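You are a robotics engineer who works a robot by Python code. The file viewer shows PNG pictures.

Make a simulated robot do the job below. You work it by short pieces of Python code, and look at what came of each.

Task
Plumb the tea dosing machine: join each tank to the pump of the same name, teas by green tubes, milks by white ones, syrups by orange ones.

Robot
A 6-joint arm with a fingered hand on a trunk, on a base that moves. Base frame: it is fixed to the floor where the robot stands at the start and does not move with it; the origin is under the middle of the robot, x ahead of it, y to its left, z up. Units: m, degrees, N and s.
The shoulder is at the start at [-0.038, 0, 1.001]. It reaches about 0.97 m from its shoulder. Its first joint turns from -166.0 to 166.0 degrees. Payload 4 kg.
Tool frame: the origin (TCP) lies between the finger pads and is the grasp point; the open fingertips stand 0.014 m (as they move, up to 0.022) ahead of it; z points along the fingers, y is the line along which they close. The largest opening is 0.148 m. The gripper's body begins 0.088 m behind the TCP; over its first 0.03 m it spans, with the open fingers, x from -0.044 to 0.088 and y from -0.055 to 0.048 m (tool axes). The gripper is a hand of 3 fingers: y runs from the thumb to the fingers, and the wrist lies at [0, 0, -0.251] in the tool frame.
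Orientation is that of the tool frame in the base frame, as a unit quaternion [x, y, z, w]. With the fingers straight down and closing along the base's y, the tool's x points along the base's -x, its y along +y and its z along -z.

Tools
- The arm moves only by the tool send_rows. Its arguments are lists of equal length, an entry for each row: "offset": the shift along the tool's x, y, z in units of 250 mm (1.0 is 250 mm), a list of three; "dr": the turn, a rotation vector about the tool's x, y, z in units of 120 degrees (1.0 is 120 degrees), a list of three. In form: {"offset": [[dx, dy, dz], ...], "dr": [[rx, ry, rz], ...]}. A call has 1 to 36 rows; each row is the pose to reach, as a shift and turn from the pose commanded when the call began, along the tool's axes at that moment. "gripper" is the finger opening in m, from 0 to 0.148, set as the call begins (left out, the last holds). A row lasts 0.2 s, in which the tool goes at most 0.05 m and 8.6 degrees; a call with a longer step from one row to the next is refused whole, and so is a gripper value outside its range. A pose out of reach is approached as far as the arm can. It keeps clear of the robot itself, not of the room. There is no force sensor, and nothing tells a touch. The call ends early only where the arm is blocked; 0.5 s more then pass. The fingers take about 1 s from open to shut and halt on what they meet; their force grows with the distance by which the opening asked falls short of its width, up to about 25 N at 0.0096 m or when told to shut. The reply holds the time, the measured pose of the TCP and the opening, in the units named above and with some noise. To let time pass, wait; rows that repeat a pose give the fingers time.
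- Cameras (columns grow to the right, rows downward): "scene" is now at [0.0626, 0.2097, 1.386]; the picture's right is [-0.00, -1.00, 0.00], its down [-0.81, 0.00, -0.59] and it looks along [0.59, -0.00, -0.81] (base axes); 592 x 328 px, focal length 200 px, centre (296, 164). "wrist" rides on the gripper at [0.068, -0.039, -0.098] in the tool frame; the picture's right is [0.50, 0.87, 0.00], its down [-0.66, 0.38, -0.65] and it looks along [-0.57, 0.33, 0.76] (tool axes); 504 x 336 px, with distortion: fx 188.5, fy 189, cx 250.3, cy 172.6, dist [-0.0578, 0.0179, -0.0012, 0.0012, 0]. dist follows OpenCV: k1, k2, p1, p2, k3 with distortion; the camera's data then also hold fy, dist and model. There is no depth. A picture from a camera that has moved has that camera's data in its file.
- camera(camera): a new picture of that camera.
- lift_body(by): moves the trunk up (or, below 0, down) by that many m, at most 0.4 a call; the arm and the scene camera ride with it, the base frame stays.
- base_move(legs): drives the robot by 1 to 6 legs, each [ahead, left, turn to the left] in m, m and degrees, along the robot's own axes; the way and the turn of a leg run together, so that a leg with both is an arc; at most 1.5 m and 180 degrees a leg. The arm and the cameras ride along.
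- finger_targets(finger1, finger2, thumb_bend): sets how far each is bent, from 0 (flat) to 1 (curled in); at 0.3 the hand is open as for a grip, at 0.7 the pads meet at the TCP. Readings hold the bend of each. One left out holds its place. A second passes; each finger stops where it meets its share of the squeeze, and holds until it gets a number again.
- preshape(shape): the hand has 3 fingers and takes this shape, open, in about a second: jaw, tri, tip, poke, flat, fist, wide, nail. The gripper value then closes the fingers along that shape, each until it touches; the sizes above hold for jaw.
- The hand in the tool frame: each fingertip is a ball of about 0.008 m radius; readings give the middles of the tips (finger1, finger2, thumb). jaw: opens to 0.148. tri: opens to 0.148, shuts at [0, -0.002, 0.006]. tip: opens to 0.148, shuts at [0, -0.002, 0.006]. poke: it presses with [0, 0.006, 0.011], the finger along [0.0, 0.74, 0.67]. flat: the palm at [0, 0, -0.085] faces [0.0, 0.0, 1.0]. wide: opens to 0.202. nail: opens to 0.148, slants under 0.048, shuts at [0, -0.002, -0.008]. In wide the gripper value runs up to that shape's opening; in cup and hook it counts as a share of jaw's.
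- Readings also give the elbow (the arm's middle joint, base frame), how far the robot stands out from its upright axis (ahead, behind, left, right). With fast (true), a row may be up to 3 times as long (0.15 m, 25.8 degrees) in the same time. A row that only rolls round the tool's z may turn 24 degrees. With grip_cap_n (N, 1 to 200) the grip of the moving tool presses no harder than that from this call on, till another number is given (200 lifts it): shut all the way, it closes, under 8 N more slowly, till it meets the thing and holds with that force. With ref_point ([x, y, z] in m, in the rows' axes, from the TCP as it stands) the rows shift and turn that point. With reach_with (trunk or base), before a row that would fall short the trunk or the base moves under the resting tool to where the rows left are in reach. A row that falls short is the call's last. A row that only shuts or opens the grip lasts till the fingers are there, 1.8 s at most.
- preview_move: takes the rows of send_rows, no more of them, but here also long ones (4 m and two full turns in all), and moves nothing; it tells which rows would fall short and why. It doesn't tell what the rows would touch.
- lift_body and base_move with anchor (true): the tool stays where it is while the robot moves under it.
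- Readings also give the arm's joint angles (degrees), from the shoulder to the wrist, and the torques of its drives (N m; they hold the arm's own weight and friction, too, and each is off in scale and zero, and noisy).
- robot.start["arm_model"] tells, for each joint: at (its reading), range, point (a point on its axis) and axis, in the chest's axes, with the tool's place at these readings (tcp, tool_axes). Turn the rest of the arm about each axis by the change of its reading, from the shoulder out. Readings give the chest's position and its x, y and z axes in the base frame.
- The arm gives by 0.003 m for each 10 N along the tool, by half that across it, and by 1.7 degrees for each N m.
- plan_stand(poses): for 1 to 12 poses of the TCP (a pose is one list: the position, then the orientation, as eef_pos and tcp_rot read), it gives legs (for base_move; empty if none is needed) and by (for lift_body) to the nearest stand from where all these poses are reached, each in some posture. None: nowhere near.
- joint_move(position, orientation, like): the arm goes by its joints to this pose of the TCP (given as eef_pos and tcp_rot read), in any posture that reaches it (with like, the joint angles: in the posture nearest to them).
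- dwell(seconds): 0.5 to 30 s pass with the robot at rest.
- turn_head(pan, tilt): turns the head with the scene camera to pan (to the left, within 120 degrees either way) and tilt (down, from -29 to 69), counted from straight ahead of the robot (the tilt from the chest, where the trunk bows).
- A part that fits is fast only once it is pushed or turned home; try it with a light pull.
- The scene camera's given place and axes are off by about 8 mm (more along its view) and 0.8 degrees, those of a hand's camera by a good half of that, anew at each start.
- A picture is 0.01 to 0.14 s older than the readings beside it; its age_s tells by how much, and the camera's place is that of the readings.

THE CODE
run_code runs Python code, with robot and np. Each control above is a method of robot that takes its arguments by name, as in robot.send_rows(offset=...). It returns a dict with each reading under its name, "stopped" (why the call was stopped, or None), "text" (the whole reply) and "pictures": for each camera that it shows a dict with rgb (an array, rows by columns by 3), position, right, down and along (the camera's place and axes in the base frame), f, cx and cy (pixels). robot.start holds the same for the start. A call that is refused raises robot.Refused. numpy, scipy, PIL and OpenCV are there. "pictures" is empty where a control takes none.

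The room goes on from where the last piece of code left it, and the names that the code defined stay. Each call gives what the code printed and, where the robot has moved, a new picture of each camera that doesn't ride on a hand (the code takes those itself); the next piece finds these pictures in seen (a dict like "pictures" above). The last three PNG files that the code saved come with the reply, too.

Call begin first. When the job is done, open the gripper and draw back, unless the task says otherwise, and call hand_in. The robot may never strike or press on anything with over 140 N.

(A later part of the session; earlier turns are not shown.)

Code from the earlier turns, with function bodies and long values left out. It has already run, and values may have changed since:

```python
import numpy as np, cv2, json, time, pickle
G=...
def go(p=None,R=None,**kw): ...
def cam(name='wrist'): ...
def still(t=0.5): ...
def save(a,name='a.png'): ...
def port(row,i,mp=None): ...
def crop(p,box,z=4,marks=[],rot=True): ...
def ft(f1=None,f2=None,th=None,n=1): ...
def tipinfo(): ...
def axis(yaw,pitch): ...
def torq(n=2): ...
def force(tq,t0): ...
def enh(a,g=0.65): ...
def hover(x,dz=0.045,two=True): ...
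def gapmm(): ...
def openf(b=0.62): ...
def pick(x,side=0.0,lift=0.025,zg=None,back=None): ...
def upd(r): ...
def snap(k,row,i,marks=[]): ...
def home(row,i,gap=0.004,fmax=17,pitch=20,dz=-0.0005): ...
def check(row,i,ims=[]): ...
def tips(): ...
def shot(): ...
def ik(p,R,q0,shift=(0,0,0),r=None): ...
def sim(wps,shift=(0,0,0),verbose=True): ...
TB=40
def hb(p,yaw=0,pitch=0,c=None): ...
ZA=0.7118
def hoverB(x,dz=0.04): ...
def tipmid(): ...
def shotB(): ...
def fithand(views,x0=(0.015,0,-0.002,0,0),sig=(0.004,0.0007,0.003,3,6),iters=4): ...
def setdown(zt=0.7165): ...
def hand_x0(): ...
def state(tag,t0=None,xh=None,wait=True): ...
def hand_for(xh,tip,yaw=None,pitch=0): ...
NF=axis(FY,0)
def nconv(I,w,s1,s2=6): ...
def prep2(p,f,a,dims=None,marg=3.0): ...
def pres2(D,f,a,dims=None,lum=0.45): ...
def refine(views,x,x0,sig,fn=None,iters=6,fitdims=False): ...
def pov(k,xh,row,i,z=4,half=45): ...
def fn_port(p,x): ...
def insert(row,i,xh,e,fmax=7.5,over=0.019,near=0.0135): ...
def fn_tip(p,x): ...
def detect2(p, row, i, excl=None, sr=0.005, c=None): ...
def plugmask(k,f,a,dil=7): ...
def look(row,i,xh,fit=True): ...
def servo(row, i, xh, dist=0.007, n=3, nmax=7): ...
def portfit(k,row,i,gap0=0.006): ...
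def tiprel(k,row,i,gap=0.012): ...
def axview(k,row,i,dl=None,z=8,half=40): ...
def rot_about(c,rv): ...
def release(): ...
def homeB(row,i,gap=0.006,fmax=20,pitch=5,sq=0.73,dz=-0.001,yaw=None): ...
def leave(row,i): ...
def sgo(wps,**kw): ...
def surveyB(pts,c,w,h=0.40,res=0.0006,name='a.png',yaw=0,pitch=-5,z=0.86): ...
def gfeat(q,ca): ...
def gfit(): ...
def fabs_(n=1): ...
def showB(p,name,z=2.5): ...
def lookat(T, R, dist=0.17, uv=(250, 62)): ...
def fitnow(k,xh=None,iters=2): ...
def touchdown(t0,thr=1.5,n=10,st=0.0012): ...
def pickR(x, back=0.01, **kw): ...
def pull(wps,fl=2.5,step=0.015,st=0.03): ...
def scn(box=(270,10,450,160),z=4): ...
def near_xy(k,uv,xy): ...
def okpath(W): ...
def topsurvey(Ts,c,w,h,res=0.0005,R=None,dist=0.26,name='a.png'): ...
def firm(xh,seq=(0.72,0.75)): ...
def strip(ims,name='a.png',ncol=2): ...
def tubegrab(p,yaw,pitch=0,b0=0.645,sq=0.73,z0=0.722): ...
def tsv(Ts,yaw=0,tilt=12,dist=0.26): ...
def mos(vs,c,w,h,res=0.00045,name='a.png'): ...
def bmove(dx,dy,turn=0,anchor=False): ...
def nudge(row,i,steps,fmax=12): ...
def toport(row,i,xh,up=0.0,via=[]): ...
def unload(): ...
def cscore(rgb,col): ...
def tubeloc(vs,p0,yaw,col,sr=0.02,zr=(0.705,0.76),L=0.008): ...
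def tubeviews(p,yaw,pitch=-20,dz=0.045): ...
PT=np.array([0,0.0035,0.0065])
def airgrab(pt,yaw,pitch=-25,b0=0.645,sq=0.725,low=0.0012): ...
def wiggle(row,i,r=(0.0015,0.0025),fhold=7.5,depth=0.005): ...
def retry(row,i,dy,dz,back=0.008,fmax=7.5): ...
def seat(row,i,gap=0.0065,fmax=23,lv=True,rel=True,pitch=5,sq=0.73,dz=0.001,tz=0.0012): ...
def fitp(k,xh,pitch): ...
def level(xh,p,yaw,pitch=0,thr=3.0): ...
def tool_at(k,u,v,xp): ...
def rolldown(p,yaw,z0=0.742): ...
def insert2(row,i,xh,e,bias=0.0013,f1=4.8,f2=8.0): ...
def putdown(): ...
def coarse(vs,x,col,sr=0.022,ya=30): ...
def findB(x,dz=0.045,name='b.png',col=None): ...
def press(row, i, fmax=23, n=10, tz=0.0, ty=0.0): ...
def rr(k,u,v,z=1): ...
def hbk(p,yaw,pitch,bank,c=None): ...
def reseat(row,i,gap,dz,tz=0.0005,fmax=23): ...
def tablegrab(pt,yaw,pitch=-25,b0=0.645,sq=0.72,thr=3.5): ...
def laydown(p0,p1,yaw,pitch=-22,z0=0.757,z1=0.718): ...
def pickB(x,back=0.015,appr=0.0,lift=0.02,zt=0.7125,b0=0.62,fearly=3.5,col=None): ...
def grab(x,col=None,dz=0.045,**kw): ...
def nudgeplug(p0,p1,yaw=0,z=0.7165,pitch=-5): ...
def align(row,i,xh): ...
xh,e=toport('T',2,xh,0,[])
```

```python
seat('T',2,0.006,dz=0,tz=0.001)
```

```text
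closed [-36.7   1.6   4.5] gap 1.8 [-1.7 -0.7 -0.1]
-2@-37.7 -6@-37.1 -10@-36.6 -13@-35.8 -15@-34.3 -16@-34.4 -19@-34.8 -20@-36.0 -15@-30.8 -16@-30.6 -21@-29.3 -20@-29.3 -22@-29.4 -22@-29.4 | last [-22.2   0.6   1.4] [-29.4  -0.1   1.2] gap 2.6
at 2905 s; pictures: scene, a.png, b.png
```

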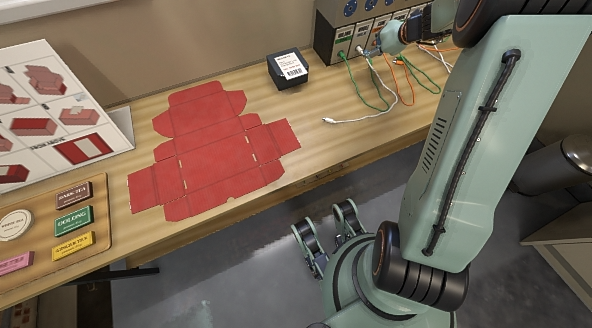

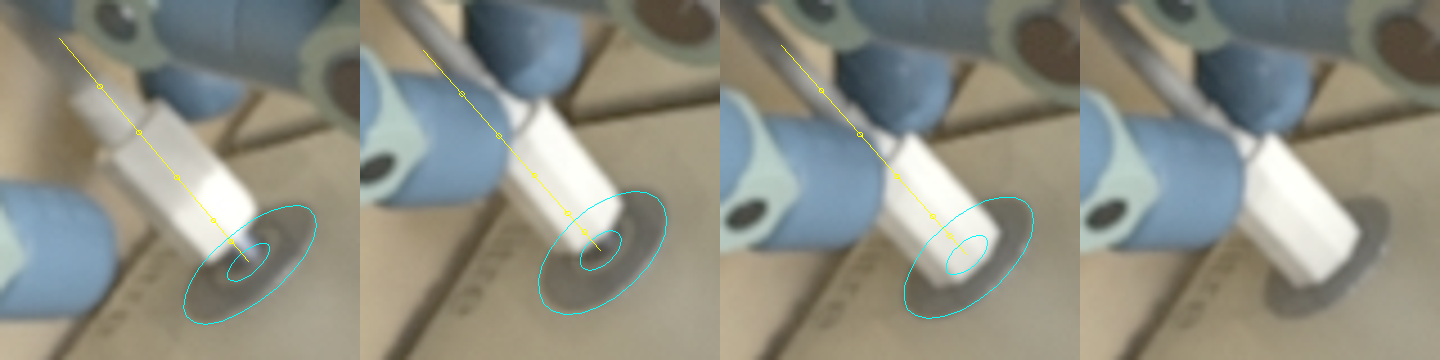

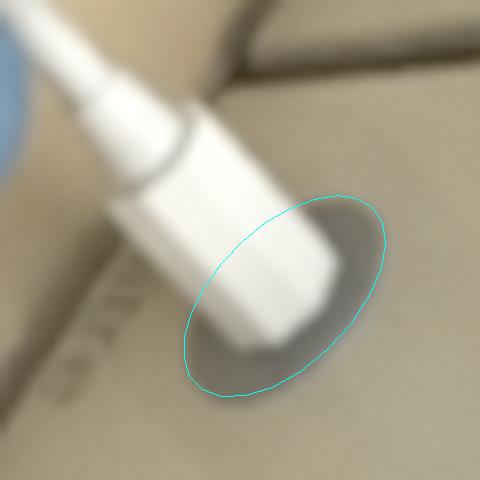

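```python
go(G.cp+[-0.03,0,0.03],step=0.02)
vs=tsv([(0.56,0.42),(0.56,0.28),(0.70,0.24)])
bmove(0,-0.2)
vs+=tsv([(0.70,0.10),(0.56,0.10),(0.56,-0.05),(0.68,-0.06)])
mos(vs,(0.63,0.19,ZA),0.70,0.42,res=0.00052);
```

```text
None [0.0666, 0.3902, 16.0] chest [0.119 0.362 0.883] pinch [0.652 0.065 0.844] [38.1, 16.8, 0.0, 83.0, 18.1, 60.3, 136.4]
at 2922 s; pictures: scene, a.png
```

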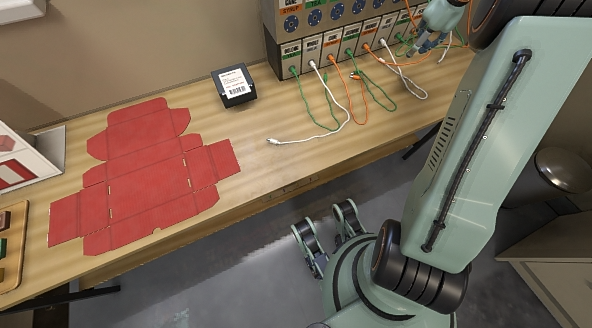

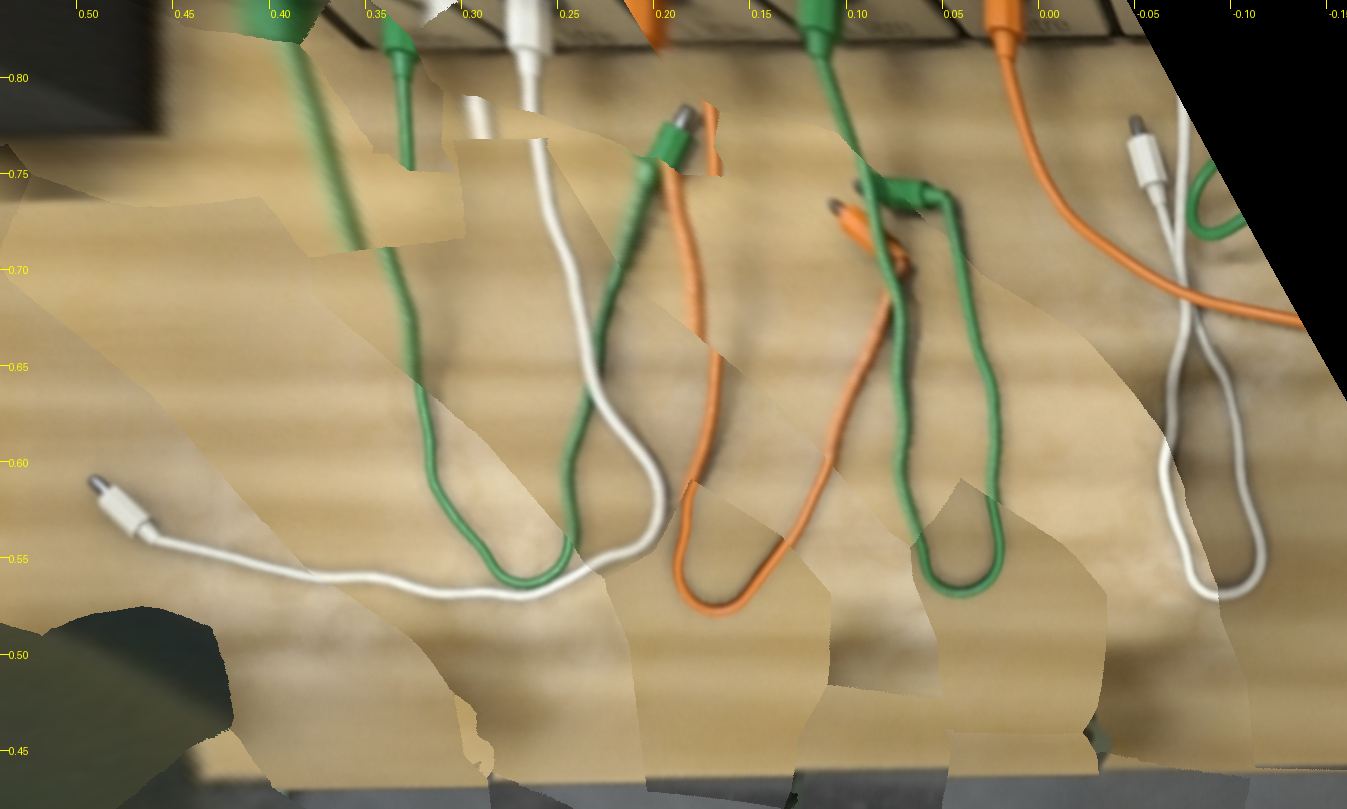

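```python
W=[hb((0.60,0.03,0.85),0,-20)];print(sim(W),okpath(W));sgo(W)
bmove(0,0.04)
vs=tubeviews((0.63,0.098,0.708),-10,-22)
pt,yw=tubeloc(vs,(0.63,0.098),-21,'o',0.015,(0.704,0.73))
```

```text
sim ok True end [ 48.  11.   0.  95.  31.  54. 119.] margin [116.  93.  99.  52. 133.  48.  45.] min|q6| 54.0 maxstep 7.0 E 0.0
True True
None [0.0538, 0.4342, 16.0] chest [0.12  0.402 0.881] pinch [0.6   0.068 0.85 ] [48.2, 11.5, 0.0, 94.1, 30.5, 54.3, 119.0]
tube 0.56 [0.632  0.1031 0.7047] (-21, 0)
at 2927 s; pictures: scene, a.png
```

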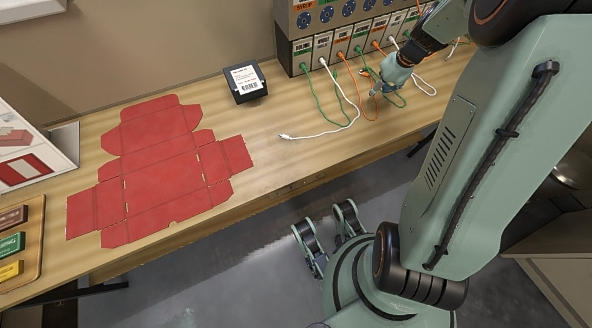

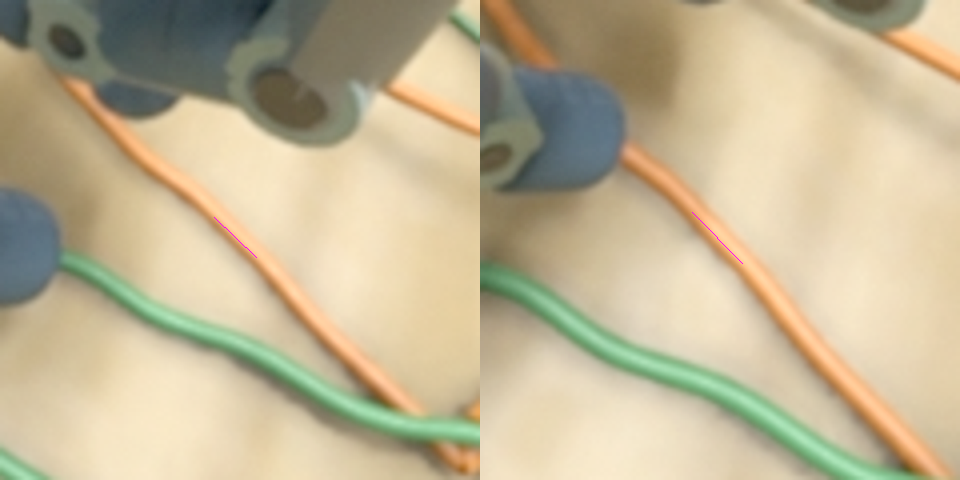

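```python
tablegrab((0.632,0.1017),-15)
```

```text
down [0.632  0.1017 0.7137] [0.6252 0.1026 0.7155] [ 0.9 -0.4  1.9]
0.675 0.7127 [-0.3 -0.1  3.7] [0.6281 0.1025 0.7152] 7.1
0.695 0.7117 [0.9 0.3 4.6] [0.6322 0.1026 0.7158] -1.2
r [ 6.3  5.9 28.1] z [  4.    5.3 -41.3] gap -4.9 mid [-0.1  2.6  4.6] bend [0.71, 0.71, 1.0] [0.6311 0.1004 0.7143]
gap -5.7
at 2945 s; pictures: scene, b.png
```

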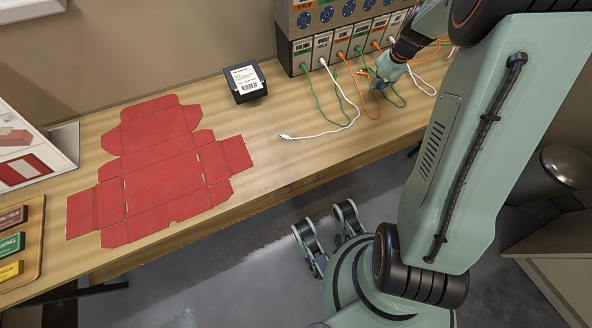

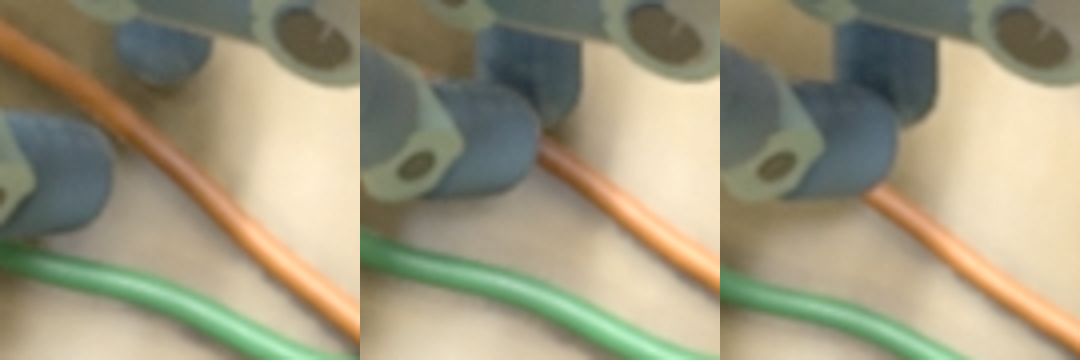

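```python
tablegrab((0.625,0.104),-15,thr=6.0)
```

```text
down [0.625  0.104  0.7137] [0.6179 0.1045 0.7152] [-0.1 -0.5  2.3]
0.675 0.7107 [-0.7 -0.4  5.2] [0.6207 0.0995 0.7154] 10.2
0.695 0.7107 [1.1 0.3 6.5] [0.6226 0.1033 0.7149] 5.8
r [ 3.1  8.2 27.8] z [  5.7   5.3 -38.5] gap -5.3 mid [-2.9 -1.4  5.5] bend [0.72, 0.7, 1.0] [0.6279 0.1039 0.7151]
gap -2.8
at 2965 s; pictures: scene, b.png
```

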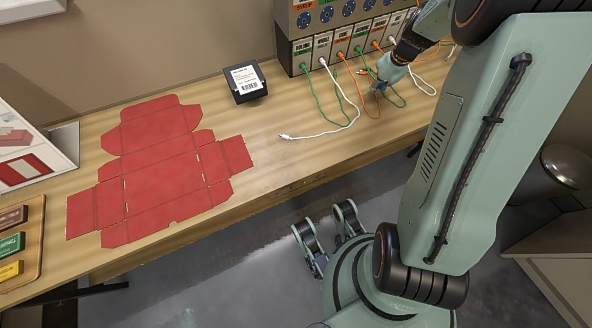

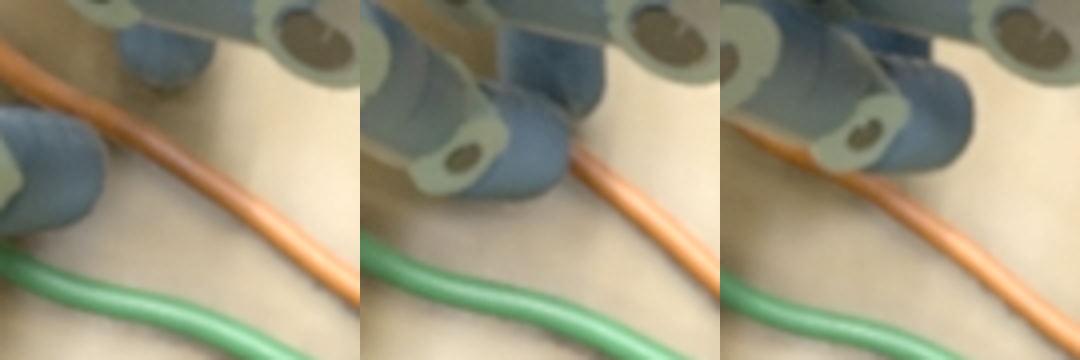

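```python
def slidegrab(pt,yaw,pitch=-25,b0=0.645,thr=6.0,sq=0.70):
    G.ims=[];ft(0.66,0.66);ft(b0,b0);g=np.array([pt[0],pt[1],0.722])
    sgo([hb(g+[0,0,0.02],yaw,pitch,PT)],step=0.02);t0=torq(2);G.t0=t0
    go(*hb(g,yaw,pitch,PT),step=0.007);F=force(torq(2),t0)
    if np.linalg.norm(F)>3.5: shotB();save(np.hstack(G.ims));raise RuntimeError('touch early %s'%F)
    g[2]=0.7185;go(*hb(g,yaw,pitch,PT))
    for i in range(7):
        g[2]-=0.0012;go(*hb(g,yaw,pitch,PT));F=force(torq(2),t0)
        if F[2]>1.5: break
    print('down',g.round(4),tipmid().round(4),F.round(1));shotB()
    for b in (0.675,0.69,sq):
        ft(b,b)
        for i in range(3):
            F=force(torq(2),t0)
            if F[2]>thr-(2 if b<0.68 else 0): break
            g[2]-=0.001;go(*hb(g,yaw,pitch,PT))
        print(b,round(g[2],4),F.round(1),tipmid().round(4),round(gapmm(),1))
    print(tipinfo());shotB();save(np.hstack(G.ims),'b.png');G.g=g
    return g
g=slidegrab((0.625,0.104),-15)
```

```text
down [0.625  0.104  0.7137] [0.6182 0.1047 0.7153] [ 0.4 -0.1  3.8]
0.675 0.7117 [0.9 0.  4.2] [0.6201 0.1049 0.7152] 6.1
0.69 0.7097 [ 2.2 -1.1  9.3] [0.6211 0.1037 0.7146] -0.1
0.7 0.7097 [ 2.7  2.4 10.3] [0.6257 0.1035 0.714 ] -3.1
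r [ 8.3  5.7 26.7] z [  6.5   5.9 -41. ] gap -3.1 mid [1.6 2.6 6.2] bend [0.7, 0.71, 1.0]
at 2985 s; pictures: scene, b.png
```

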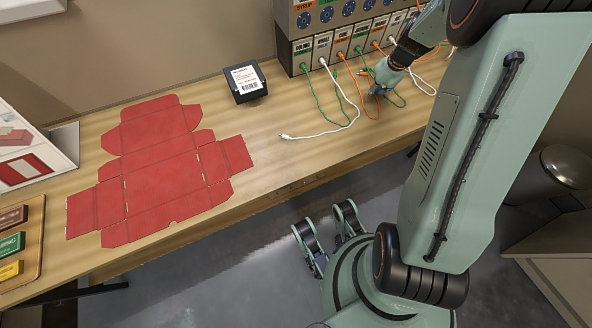

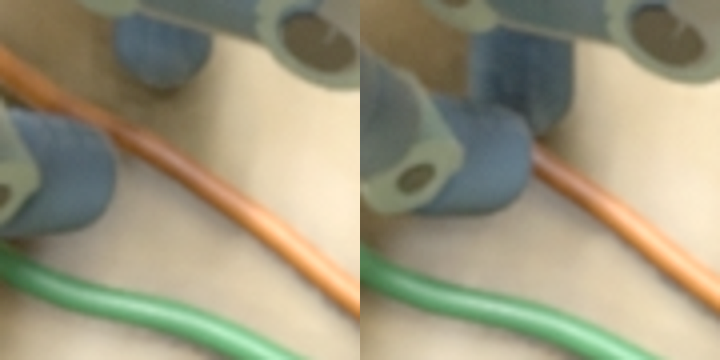

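```python
G.etol=0.03
k0=cam()
go(G.cp+[0,0,0.0015]);print(force(torq(2),G.t0).round(1))
a=axis(-15,0)
for j in range(3):
    go(G.cp-a*0.009,step=0.005);print(force(torq(2),G.t0).round(1),tipmid().round(4),round(gapmm(),1))
G.etol=0.012
k1=cam()
save(np.hstack([enh(crop(k,(150,20,400,230),3)) for k in (k0,k1)]))
```

```text
[2.7 0.2 4.7]
[2.4 2.1 7.8] [0.6166 0.1051 0.715 ] -3.4
[ 1.8 -0.3  5.6] [0.6066 0.1065 0.7159] -2.0
[0.3 1.2 6.9] [0.5989 0.1089 0.7146] -2.8
at 2990 s; pictures: scene, a.png
```

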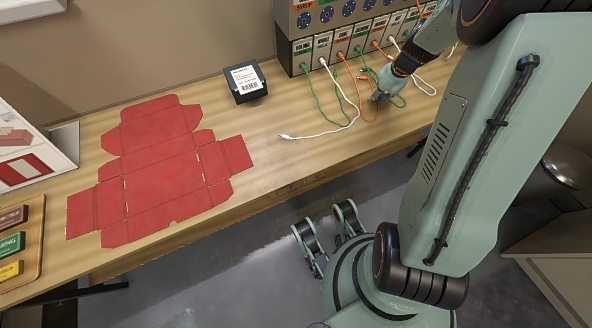

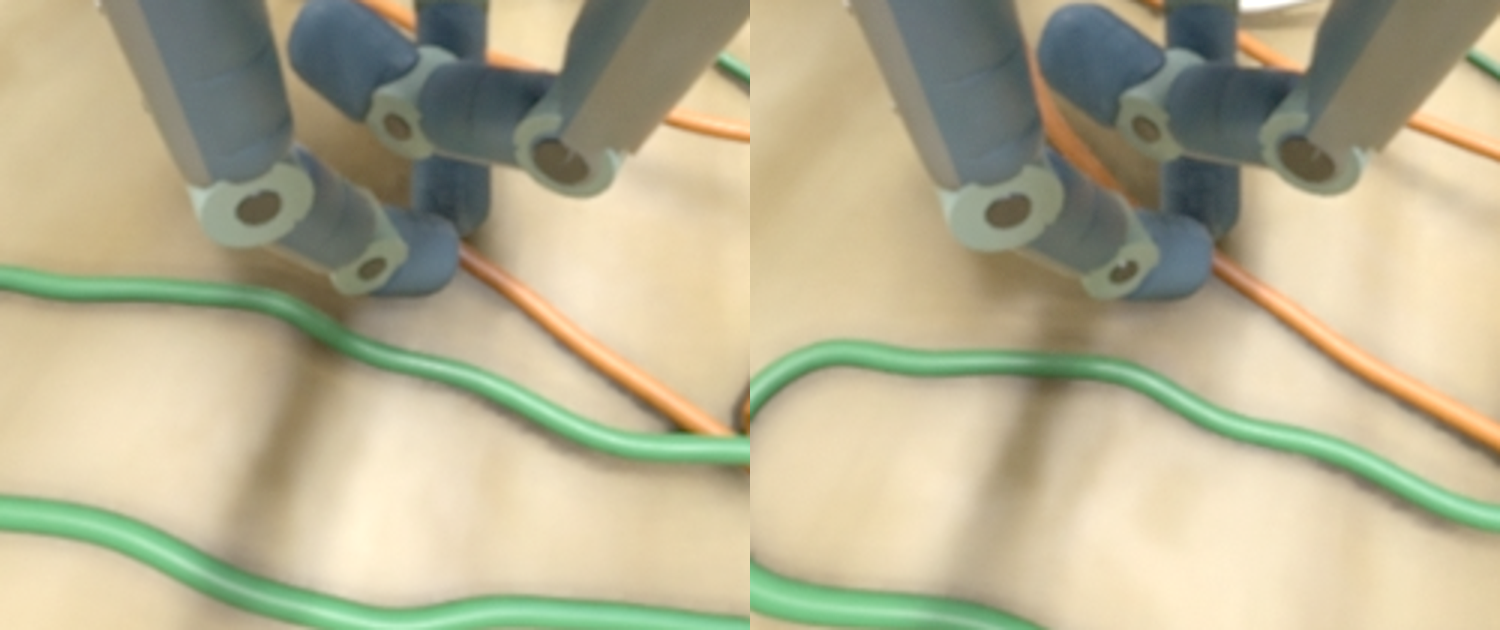

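```python
G.etol=0.03;go(G.cp+[0,0,0.03],step=0.01);G.etol=0.012
ft(0.66,0.66);ft(0.688,0.688)
def tipdown(p,yaw=0,pitch=-35,thr=1.5):
    g=np.array([p[0],p[1],0.724])
    W=[hb(g+[0,0,0.025],yaw,pitch,PT)]
    assert sim(W+[hb(g,yaw,pitch,PT)],verbose=False) and okpath(W)
    sgo(W,step=0.02);still();t0=torq(2);G.t0=t0
    go(*hb(g,yaw,pitch,PT),step=0.007);g[2]=0.7195;go(*hb(g,yaw,pitch,PT))
    for i in range(9):
        g[2]-=0.0012;go(*hb(g,yaw,pitch,PT));F=force(torq(2),t0)
        if F[2]>thr: break
    print('down',g.round(4),tipmid().round(4),F.round(1),round(gapmm(),1));return g
def tipdrag(p,n=4):
    m=tipmid();d=np.array([p[0]-m[0],p[1]-m[1],0])/n;G.etol=0.03
    try:
        for j in range(n):
            go(G.cp+d,step=0.006);F=force(torq(2),G.t0);print(F.round(1),tipmid().round(4))
            go(G.cp+[0,0,np.clip((F[2]-2.0)*0.0002,-0.0006,0.001)])
            if np.hypot(F[0],F[1])>8: break
    finally: G.etol=0.012
g=tipdown((0.555,0.162))
k=cam();showB(k,'a.png',2)
```

```text
down [0.555  0.162  0.7147] [0.5525 0.1622 0.7166] [-0.1 -0.8  2.2] 3.5
at 3002 s; pictures: scene, a.png
```

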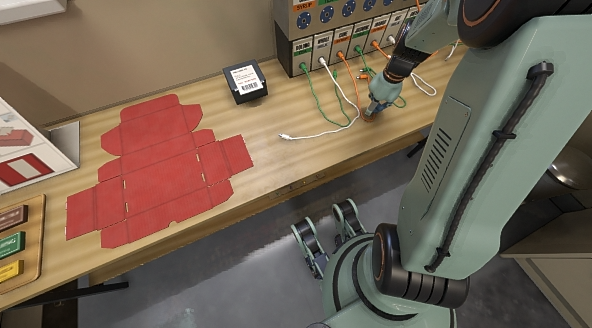

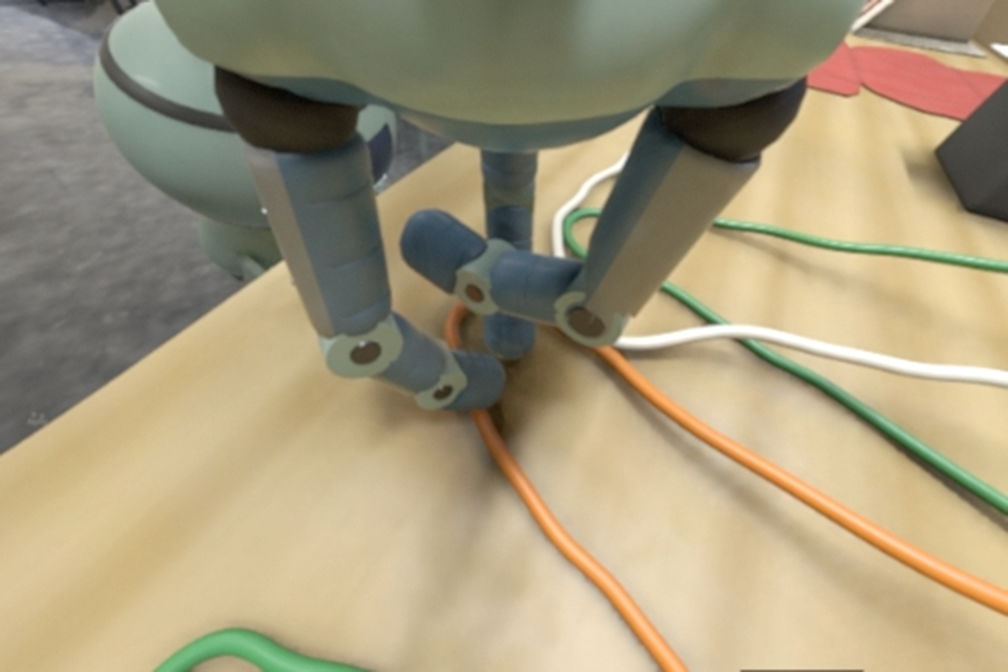

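```python
go(G.cp+[0,0.003,-0.001]);print(force(torq(2),G.t0).round(1),tipmid().round(4))
tipdrag((0.50,0.163),4)
k=cam();showB(k,'a.png',2);save(scn((310,40,430,150),6),'b.png')
```

```text
[-0.4 -2.5  5. ] [0.5512 0.1626 0.7162]
[ 2.4 -0.5  3. ] [0.5398 0.1644 0.7145]
[ 1.9 -0.4  5.1] [0.527  0.1657 0.7168]
[ 2.1 -0.4  4.8] [0.5159 0.1657 0.7165]
[ 3.1 -0.3  6.1] [0.5042 0.1665 0.7169]
at 3011 s; pictures: scene, a.png, b.png
```

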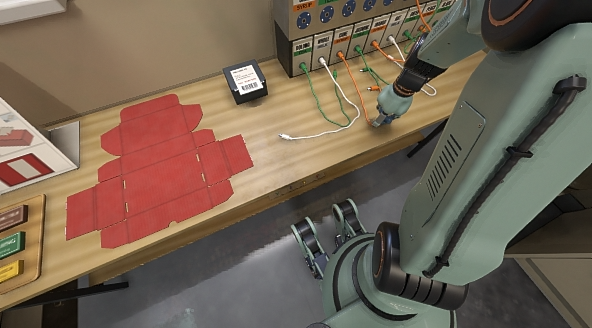

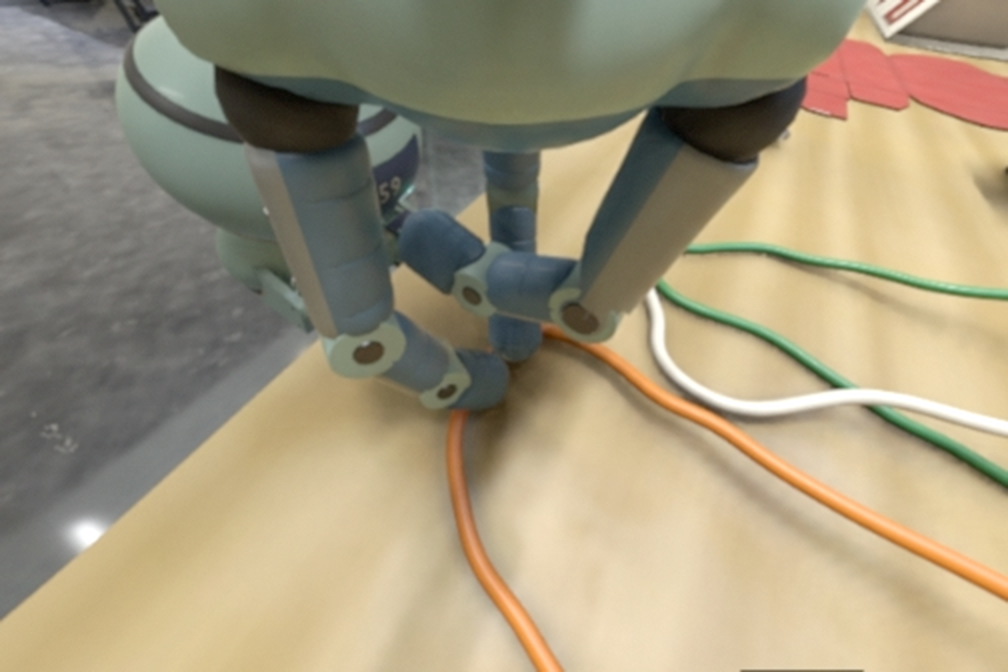

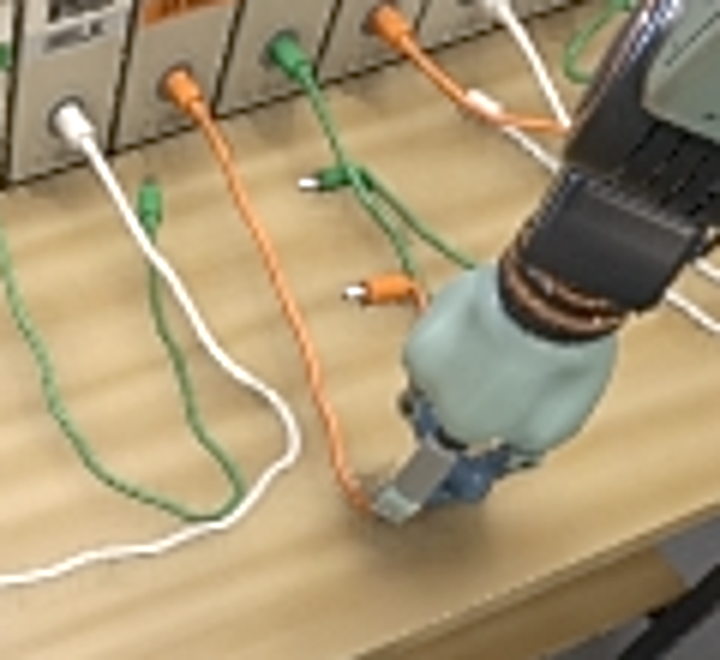

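```python
go(G.cp+[0,0,0.0007])
tipdrag((0.474,0.172),3)
save(scn((310,40,430,150),6),'b.png')
go(G.cp+[0.004,0,0.0],step=0.004);go(G.cp+[0.004,0,0.035],step=0.01);openf(0.62)
vs=tsv([(0.60,0.10)])
mos(vs,(0.62,0.13,ZA),0.36,0.40);
```

```text
[1.6 0.1 5.7] [0.4932 0.1672 0.719 ]
[1.2 0.2 5.8] [0.4818 0.1706 0.7186]
[ 1.1 -0.1  6.8] [0.4725 0.1732 0.7185]
at 3023 s; pictures: scene, b.png, a.png
```

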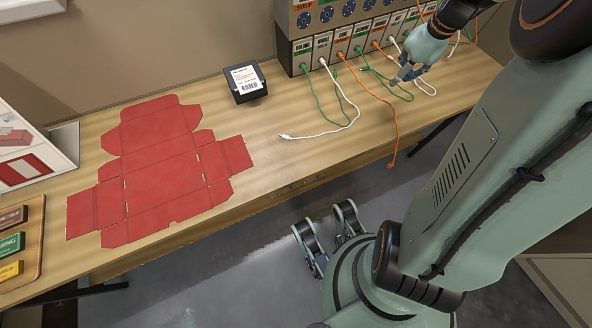

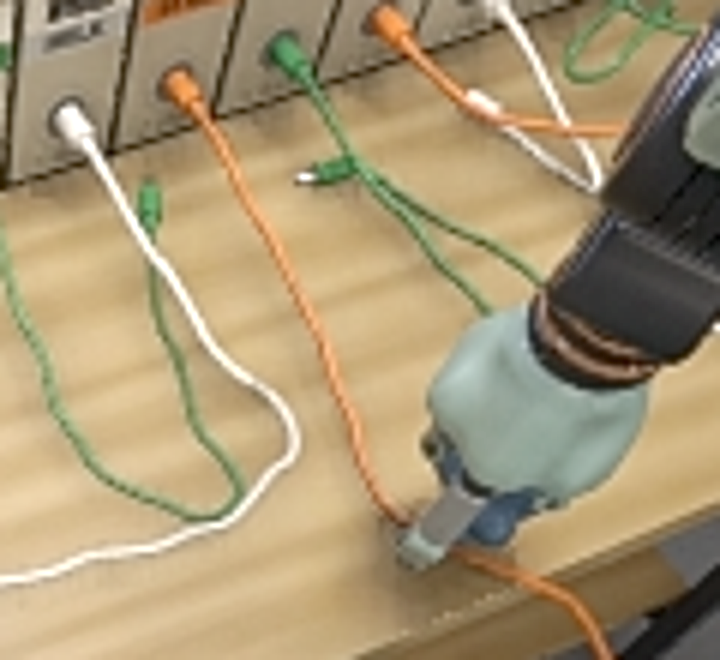

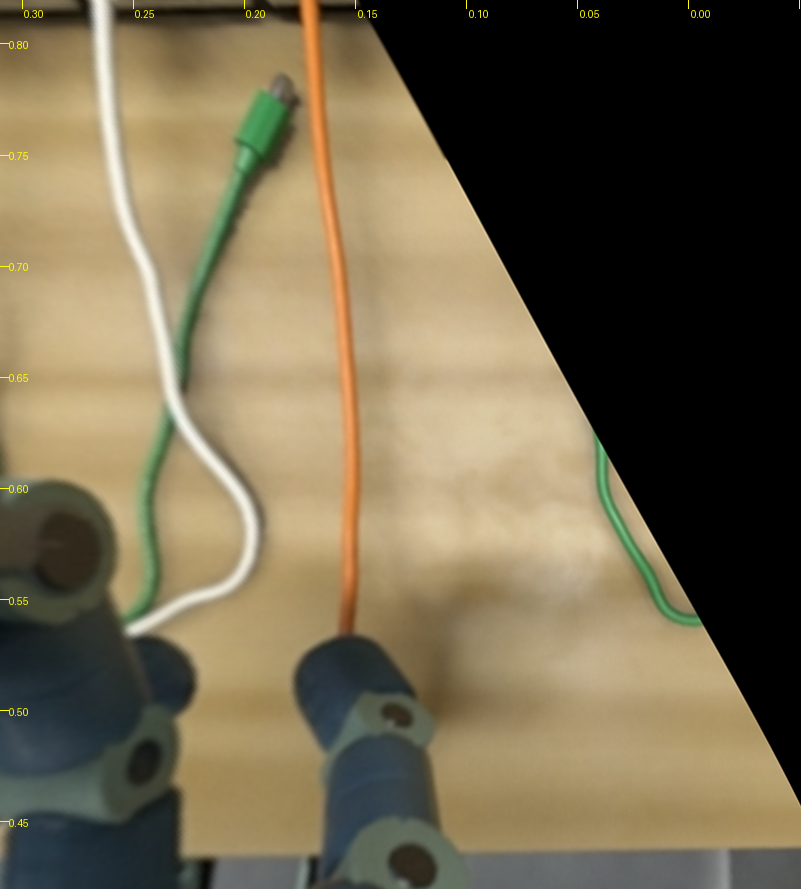

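```python
W=[hb((0.58,0.10,0.82),0,-20)];print(sim(W),okpath(W));sgo(W)
bmove(-0.12,0)
vs=tubeviews((0.43,0.145,0.708),0,-25,dz=0.05)
showB(vs[0],'b.png',2);showB(vs[1],'c.png',2)
pt,yw=tubeloc(vs,(0.425,0.14),0,'o',0.04,(0.68,0.73))
```

```text
sim ok True end [ 46.   8.   0. 105.  33.  47. 116.] margin [118.  88.  99.  42. 131.  60.  46.] min|q6| 47.0 maxstep 4.0 E 0.0
True True
None [-0.0612, 0.3982, 15.9] chest [0.001 0.4   0.881] pinch [0.458 0.098 0.821] [46.7, 8.0, 0.0, 104.9, 33.2, 47.4, 115.4]
tube 0.88 [0.425  0.1345 0.6996] (20, 20)
at 3030 s; pictures: scene, b.png, c.png, a.png
```

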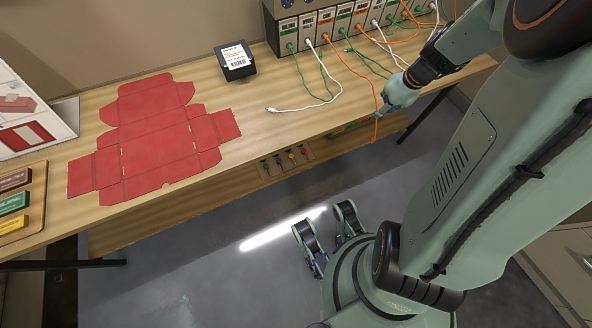

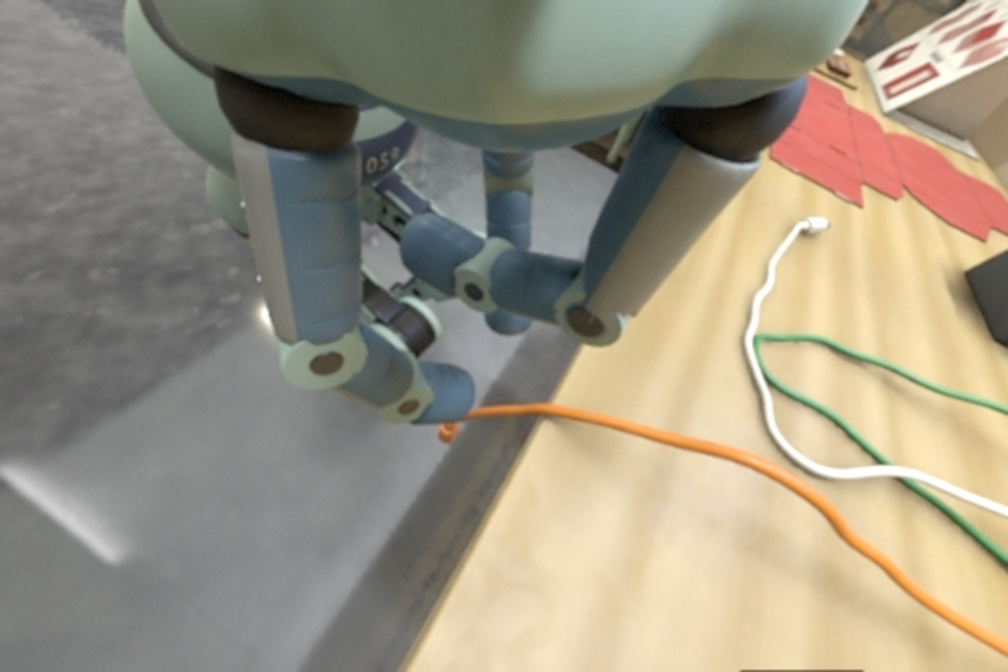

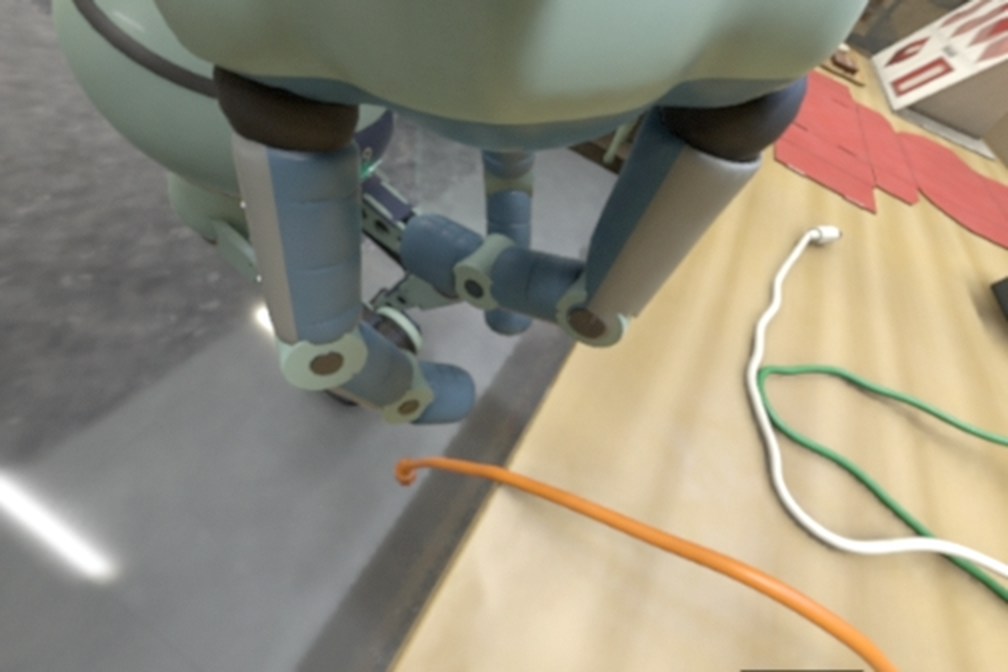

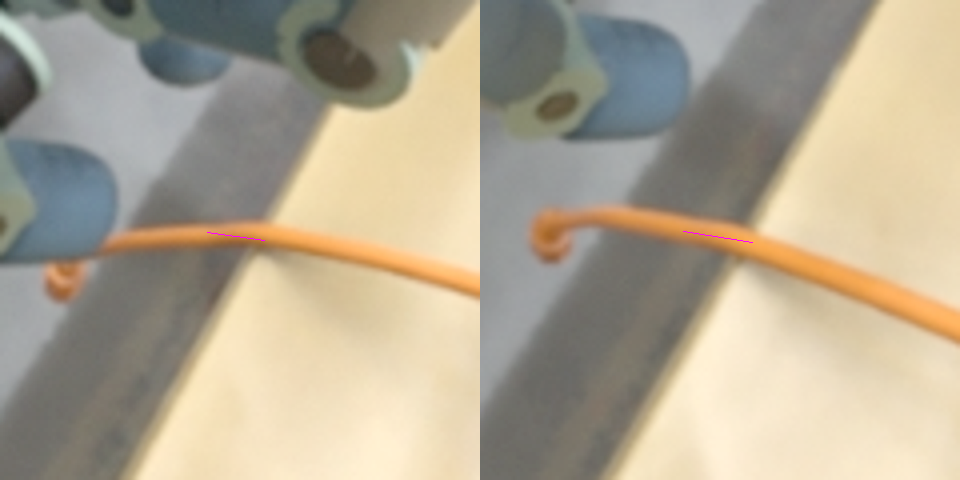

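```python
for X in (0.50,0.47,0.45,0.415,0.405):
    tubeloc(vs,(X,0.14),12,'o',0.04,(0.66,0.74),L=0.005)
print(TB)
for yw_ in (90,120,150,170):
    for pit in (-25,-35):
        W=[hb((0.43,0.13,0.88),12,-25,PT),hb((0.50,0.11,0.88),yw_/2,pit,PT),hb((0.60,0.10,0.86),yw_,pit,PT),hb((0.52,0.10,0.72),yw_,pit,PT)]
        print(yw_,pit,end=' ');sim(W)
```

```text
tube 0.28 [0.4994 0.1429 0.7398] (12, -20)
tube 0.83 [0.4709 0.1356 0.7398] (2, 20)
tube 0.89 [0.4514 0.1336 0.73  ] (12, 20)
tube 0.89 [0.416  0.1351 0.6838] (22, 20)
tube 0.82 [0.4061 0.1346 0.6677] (22, 20)
40
90 -25 sim ok True end [39. 34.  0. 75. 22. 71. 42.] margin [116.  73.  99.  25. 130.  12.  58.] min|q6| 36.0 maxstep 10.0 E 0.0002
90 -35 sim ok True end [36. 29.  0. 82. 14. 61. 48.] margin [116.  81.  99.  25. 130.  24.  58.] min|q6| 36.0 maxstep 7.0 E 0.0002
120 -25 sim ok False end [37. 37.  0. 68. 15. 77. 18.] margin [116.  64.  99.  12. 130.   1.  58.] min|q6| 36.0 maxstep 18.0 E 0.0135
120 -35 sim ok True end [35. 30.  0. 80. 11. 63. 20.] margin [116.  79.  99.  25. 130.  21.  58.] min|q6| 36.0 maxstep 7.0 E 0.0002
150 -25 sim ok False end [ 34.  90.   0. -42.  10. 135.   2.] margin [116.  28.  99. -44. 130. -20.  58.] min|q6| 36.0 maxstep 20.0 E 0.0233
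150 -35 sim ok True end [34. 31.  0. 80.  8. 64. -7.] margin [116.  78.  99.  25. 130.  19.  58.] min|q6| 36.0 maxstep 8.0 E 0.0002
170 -25 sim ok False end [ 32.  90.   0. -43.   3. 135. -20.] margin [116.  28.  99. -45. 130. -20.  58.] min|q6| 36.0 maxstep 13.0 E 0.025
170 -35 sim ok True end [ 34.  30.   0.  80.   6.  63. -26.] margin [116.  79.  99.  25. 130.  20.  58.] min|q6| 36.0 maxstep 8.0 E 0.0001
at 3030 s; pictures: a.png
```

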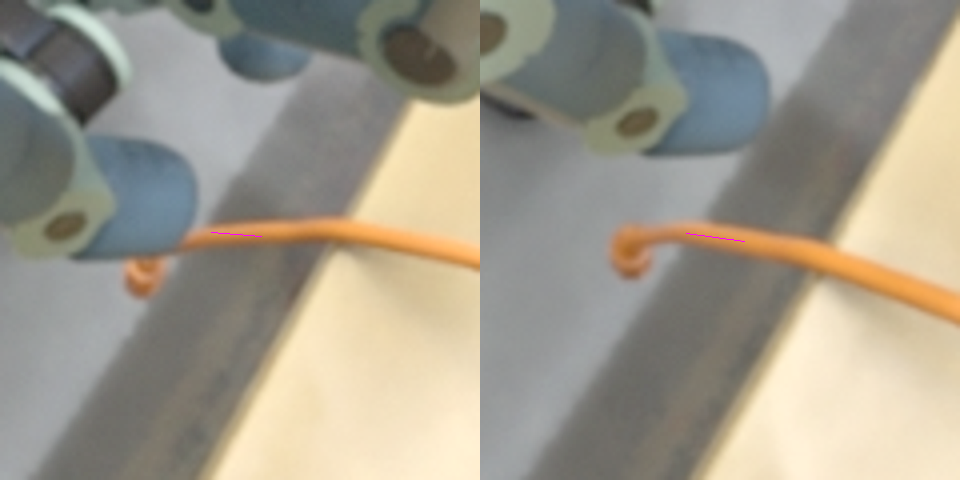

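```python
W=[hb((0.46,0.10,0.83),0,-20)];print(sim(W),okpath(W));sgo(W)
bmove(0.11,-0.07)
vs=tsv([(0.60,0.03),(0.72,0.06),(0.72,-0.04)])
mos(vs,(0.66,0.02,ZA),0.36,0.34,res=0.00038);showB(vs[1],'b.png')
```

```text
sim ok True end [ 47.   7.   0. 104.  32.  49. 117.] margin [117.  88.  99.  25. 130.  66.  55.] min|q6| 36.0 maxstep 3.0 E 0.0
True True
None [0.0652, 0.3617, 16.0] chest [0.112 0.332 0.881] pinch [0.571 0.031 0.828] [46.6, 7.5, 0.0, 103.9, 32.9, 48.6, 116.2]
at 3040 s; pictures: scene, a.png, b.png
```

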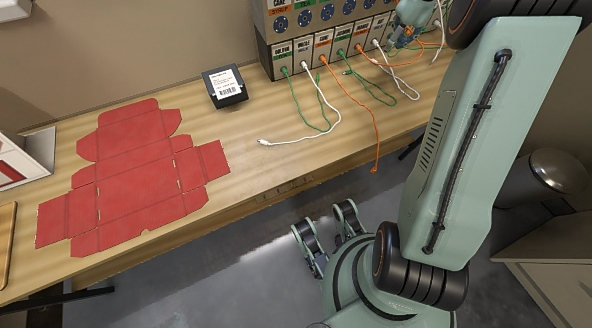

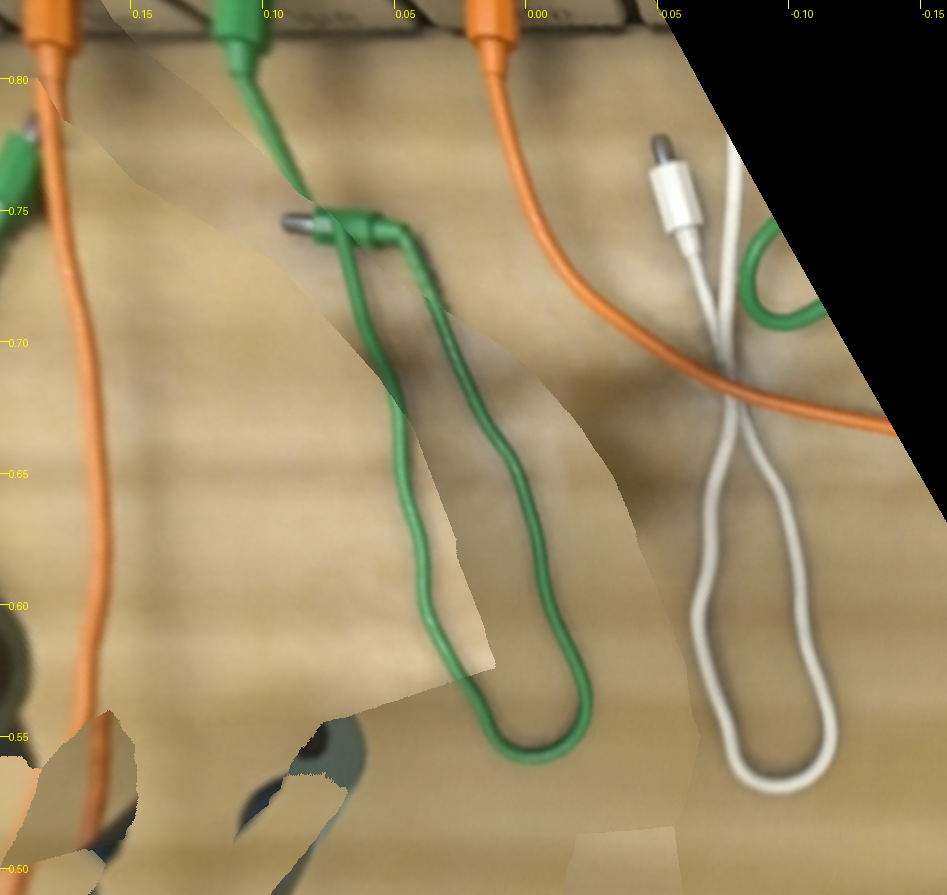

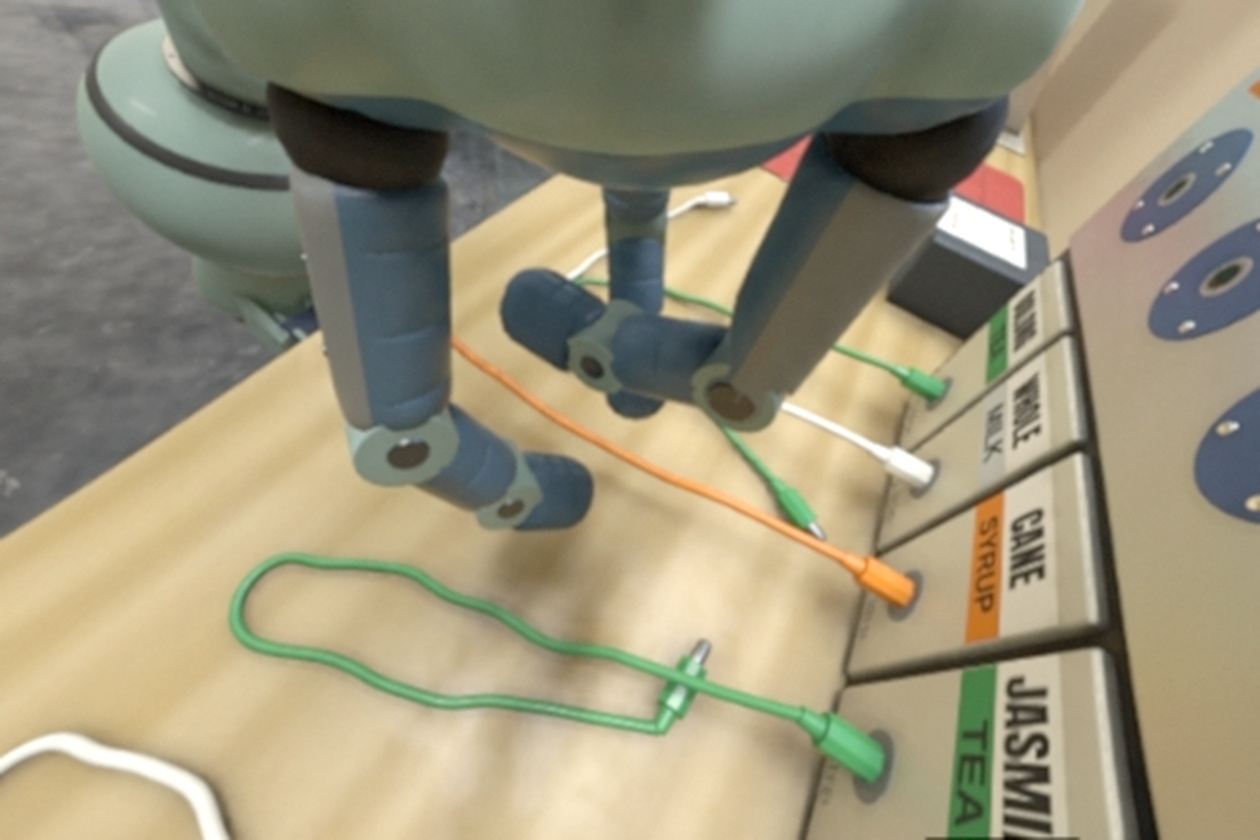

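```python
vs=tubeviews((0.69,0.025,0.708),15,-20,dz=0.05)
for p0 in ((0.725,0.040),(0.71,0.033),(0.69,0.024),(0.67,0.015),(0.65,0.003),(0.62,-0.005)):
    tubeloc(vs,p0,20,'g',0.010,(0.700,0.722),L=0.005)
for p0 in ((0.72,0.058),(0.69,0.05),(0.66,0.045)):
    tubeloc(vs,p0,12,'g',0.012,(0.700,0.75),L=0.005)
showB(vs[1],'b.png')
```

```text
tube 0.78 [0.7255 0.0386 0.714 ] (30, -20)
tube 0.73 [0.7103 0.0321 0.7133] (30, -20)
tube 0.7 [0.69   0.024  0.7119] (20, 0)
tube 0.67 [0.67   0.015  0.7112] (20, 20)
tube 0.02 [0.6481 0.0082 0.7   ] (10, 20)
tube 0.03 [ 0.6212 -0.0083  0.7175] (0, 20)
tube 0.61 [0.7198 0.059  0.7336] (22, 0)
tube 0.61 [0.6898 0.051  0.7231] (22, 20)
tube 0.64 [0.6602 0.044  0.7189] (-8, 20)
at 3043 s; pictures: scene, a.png, b.png
```

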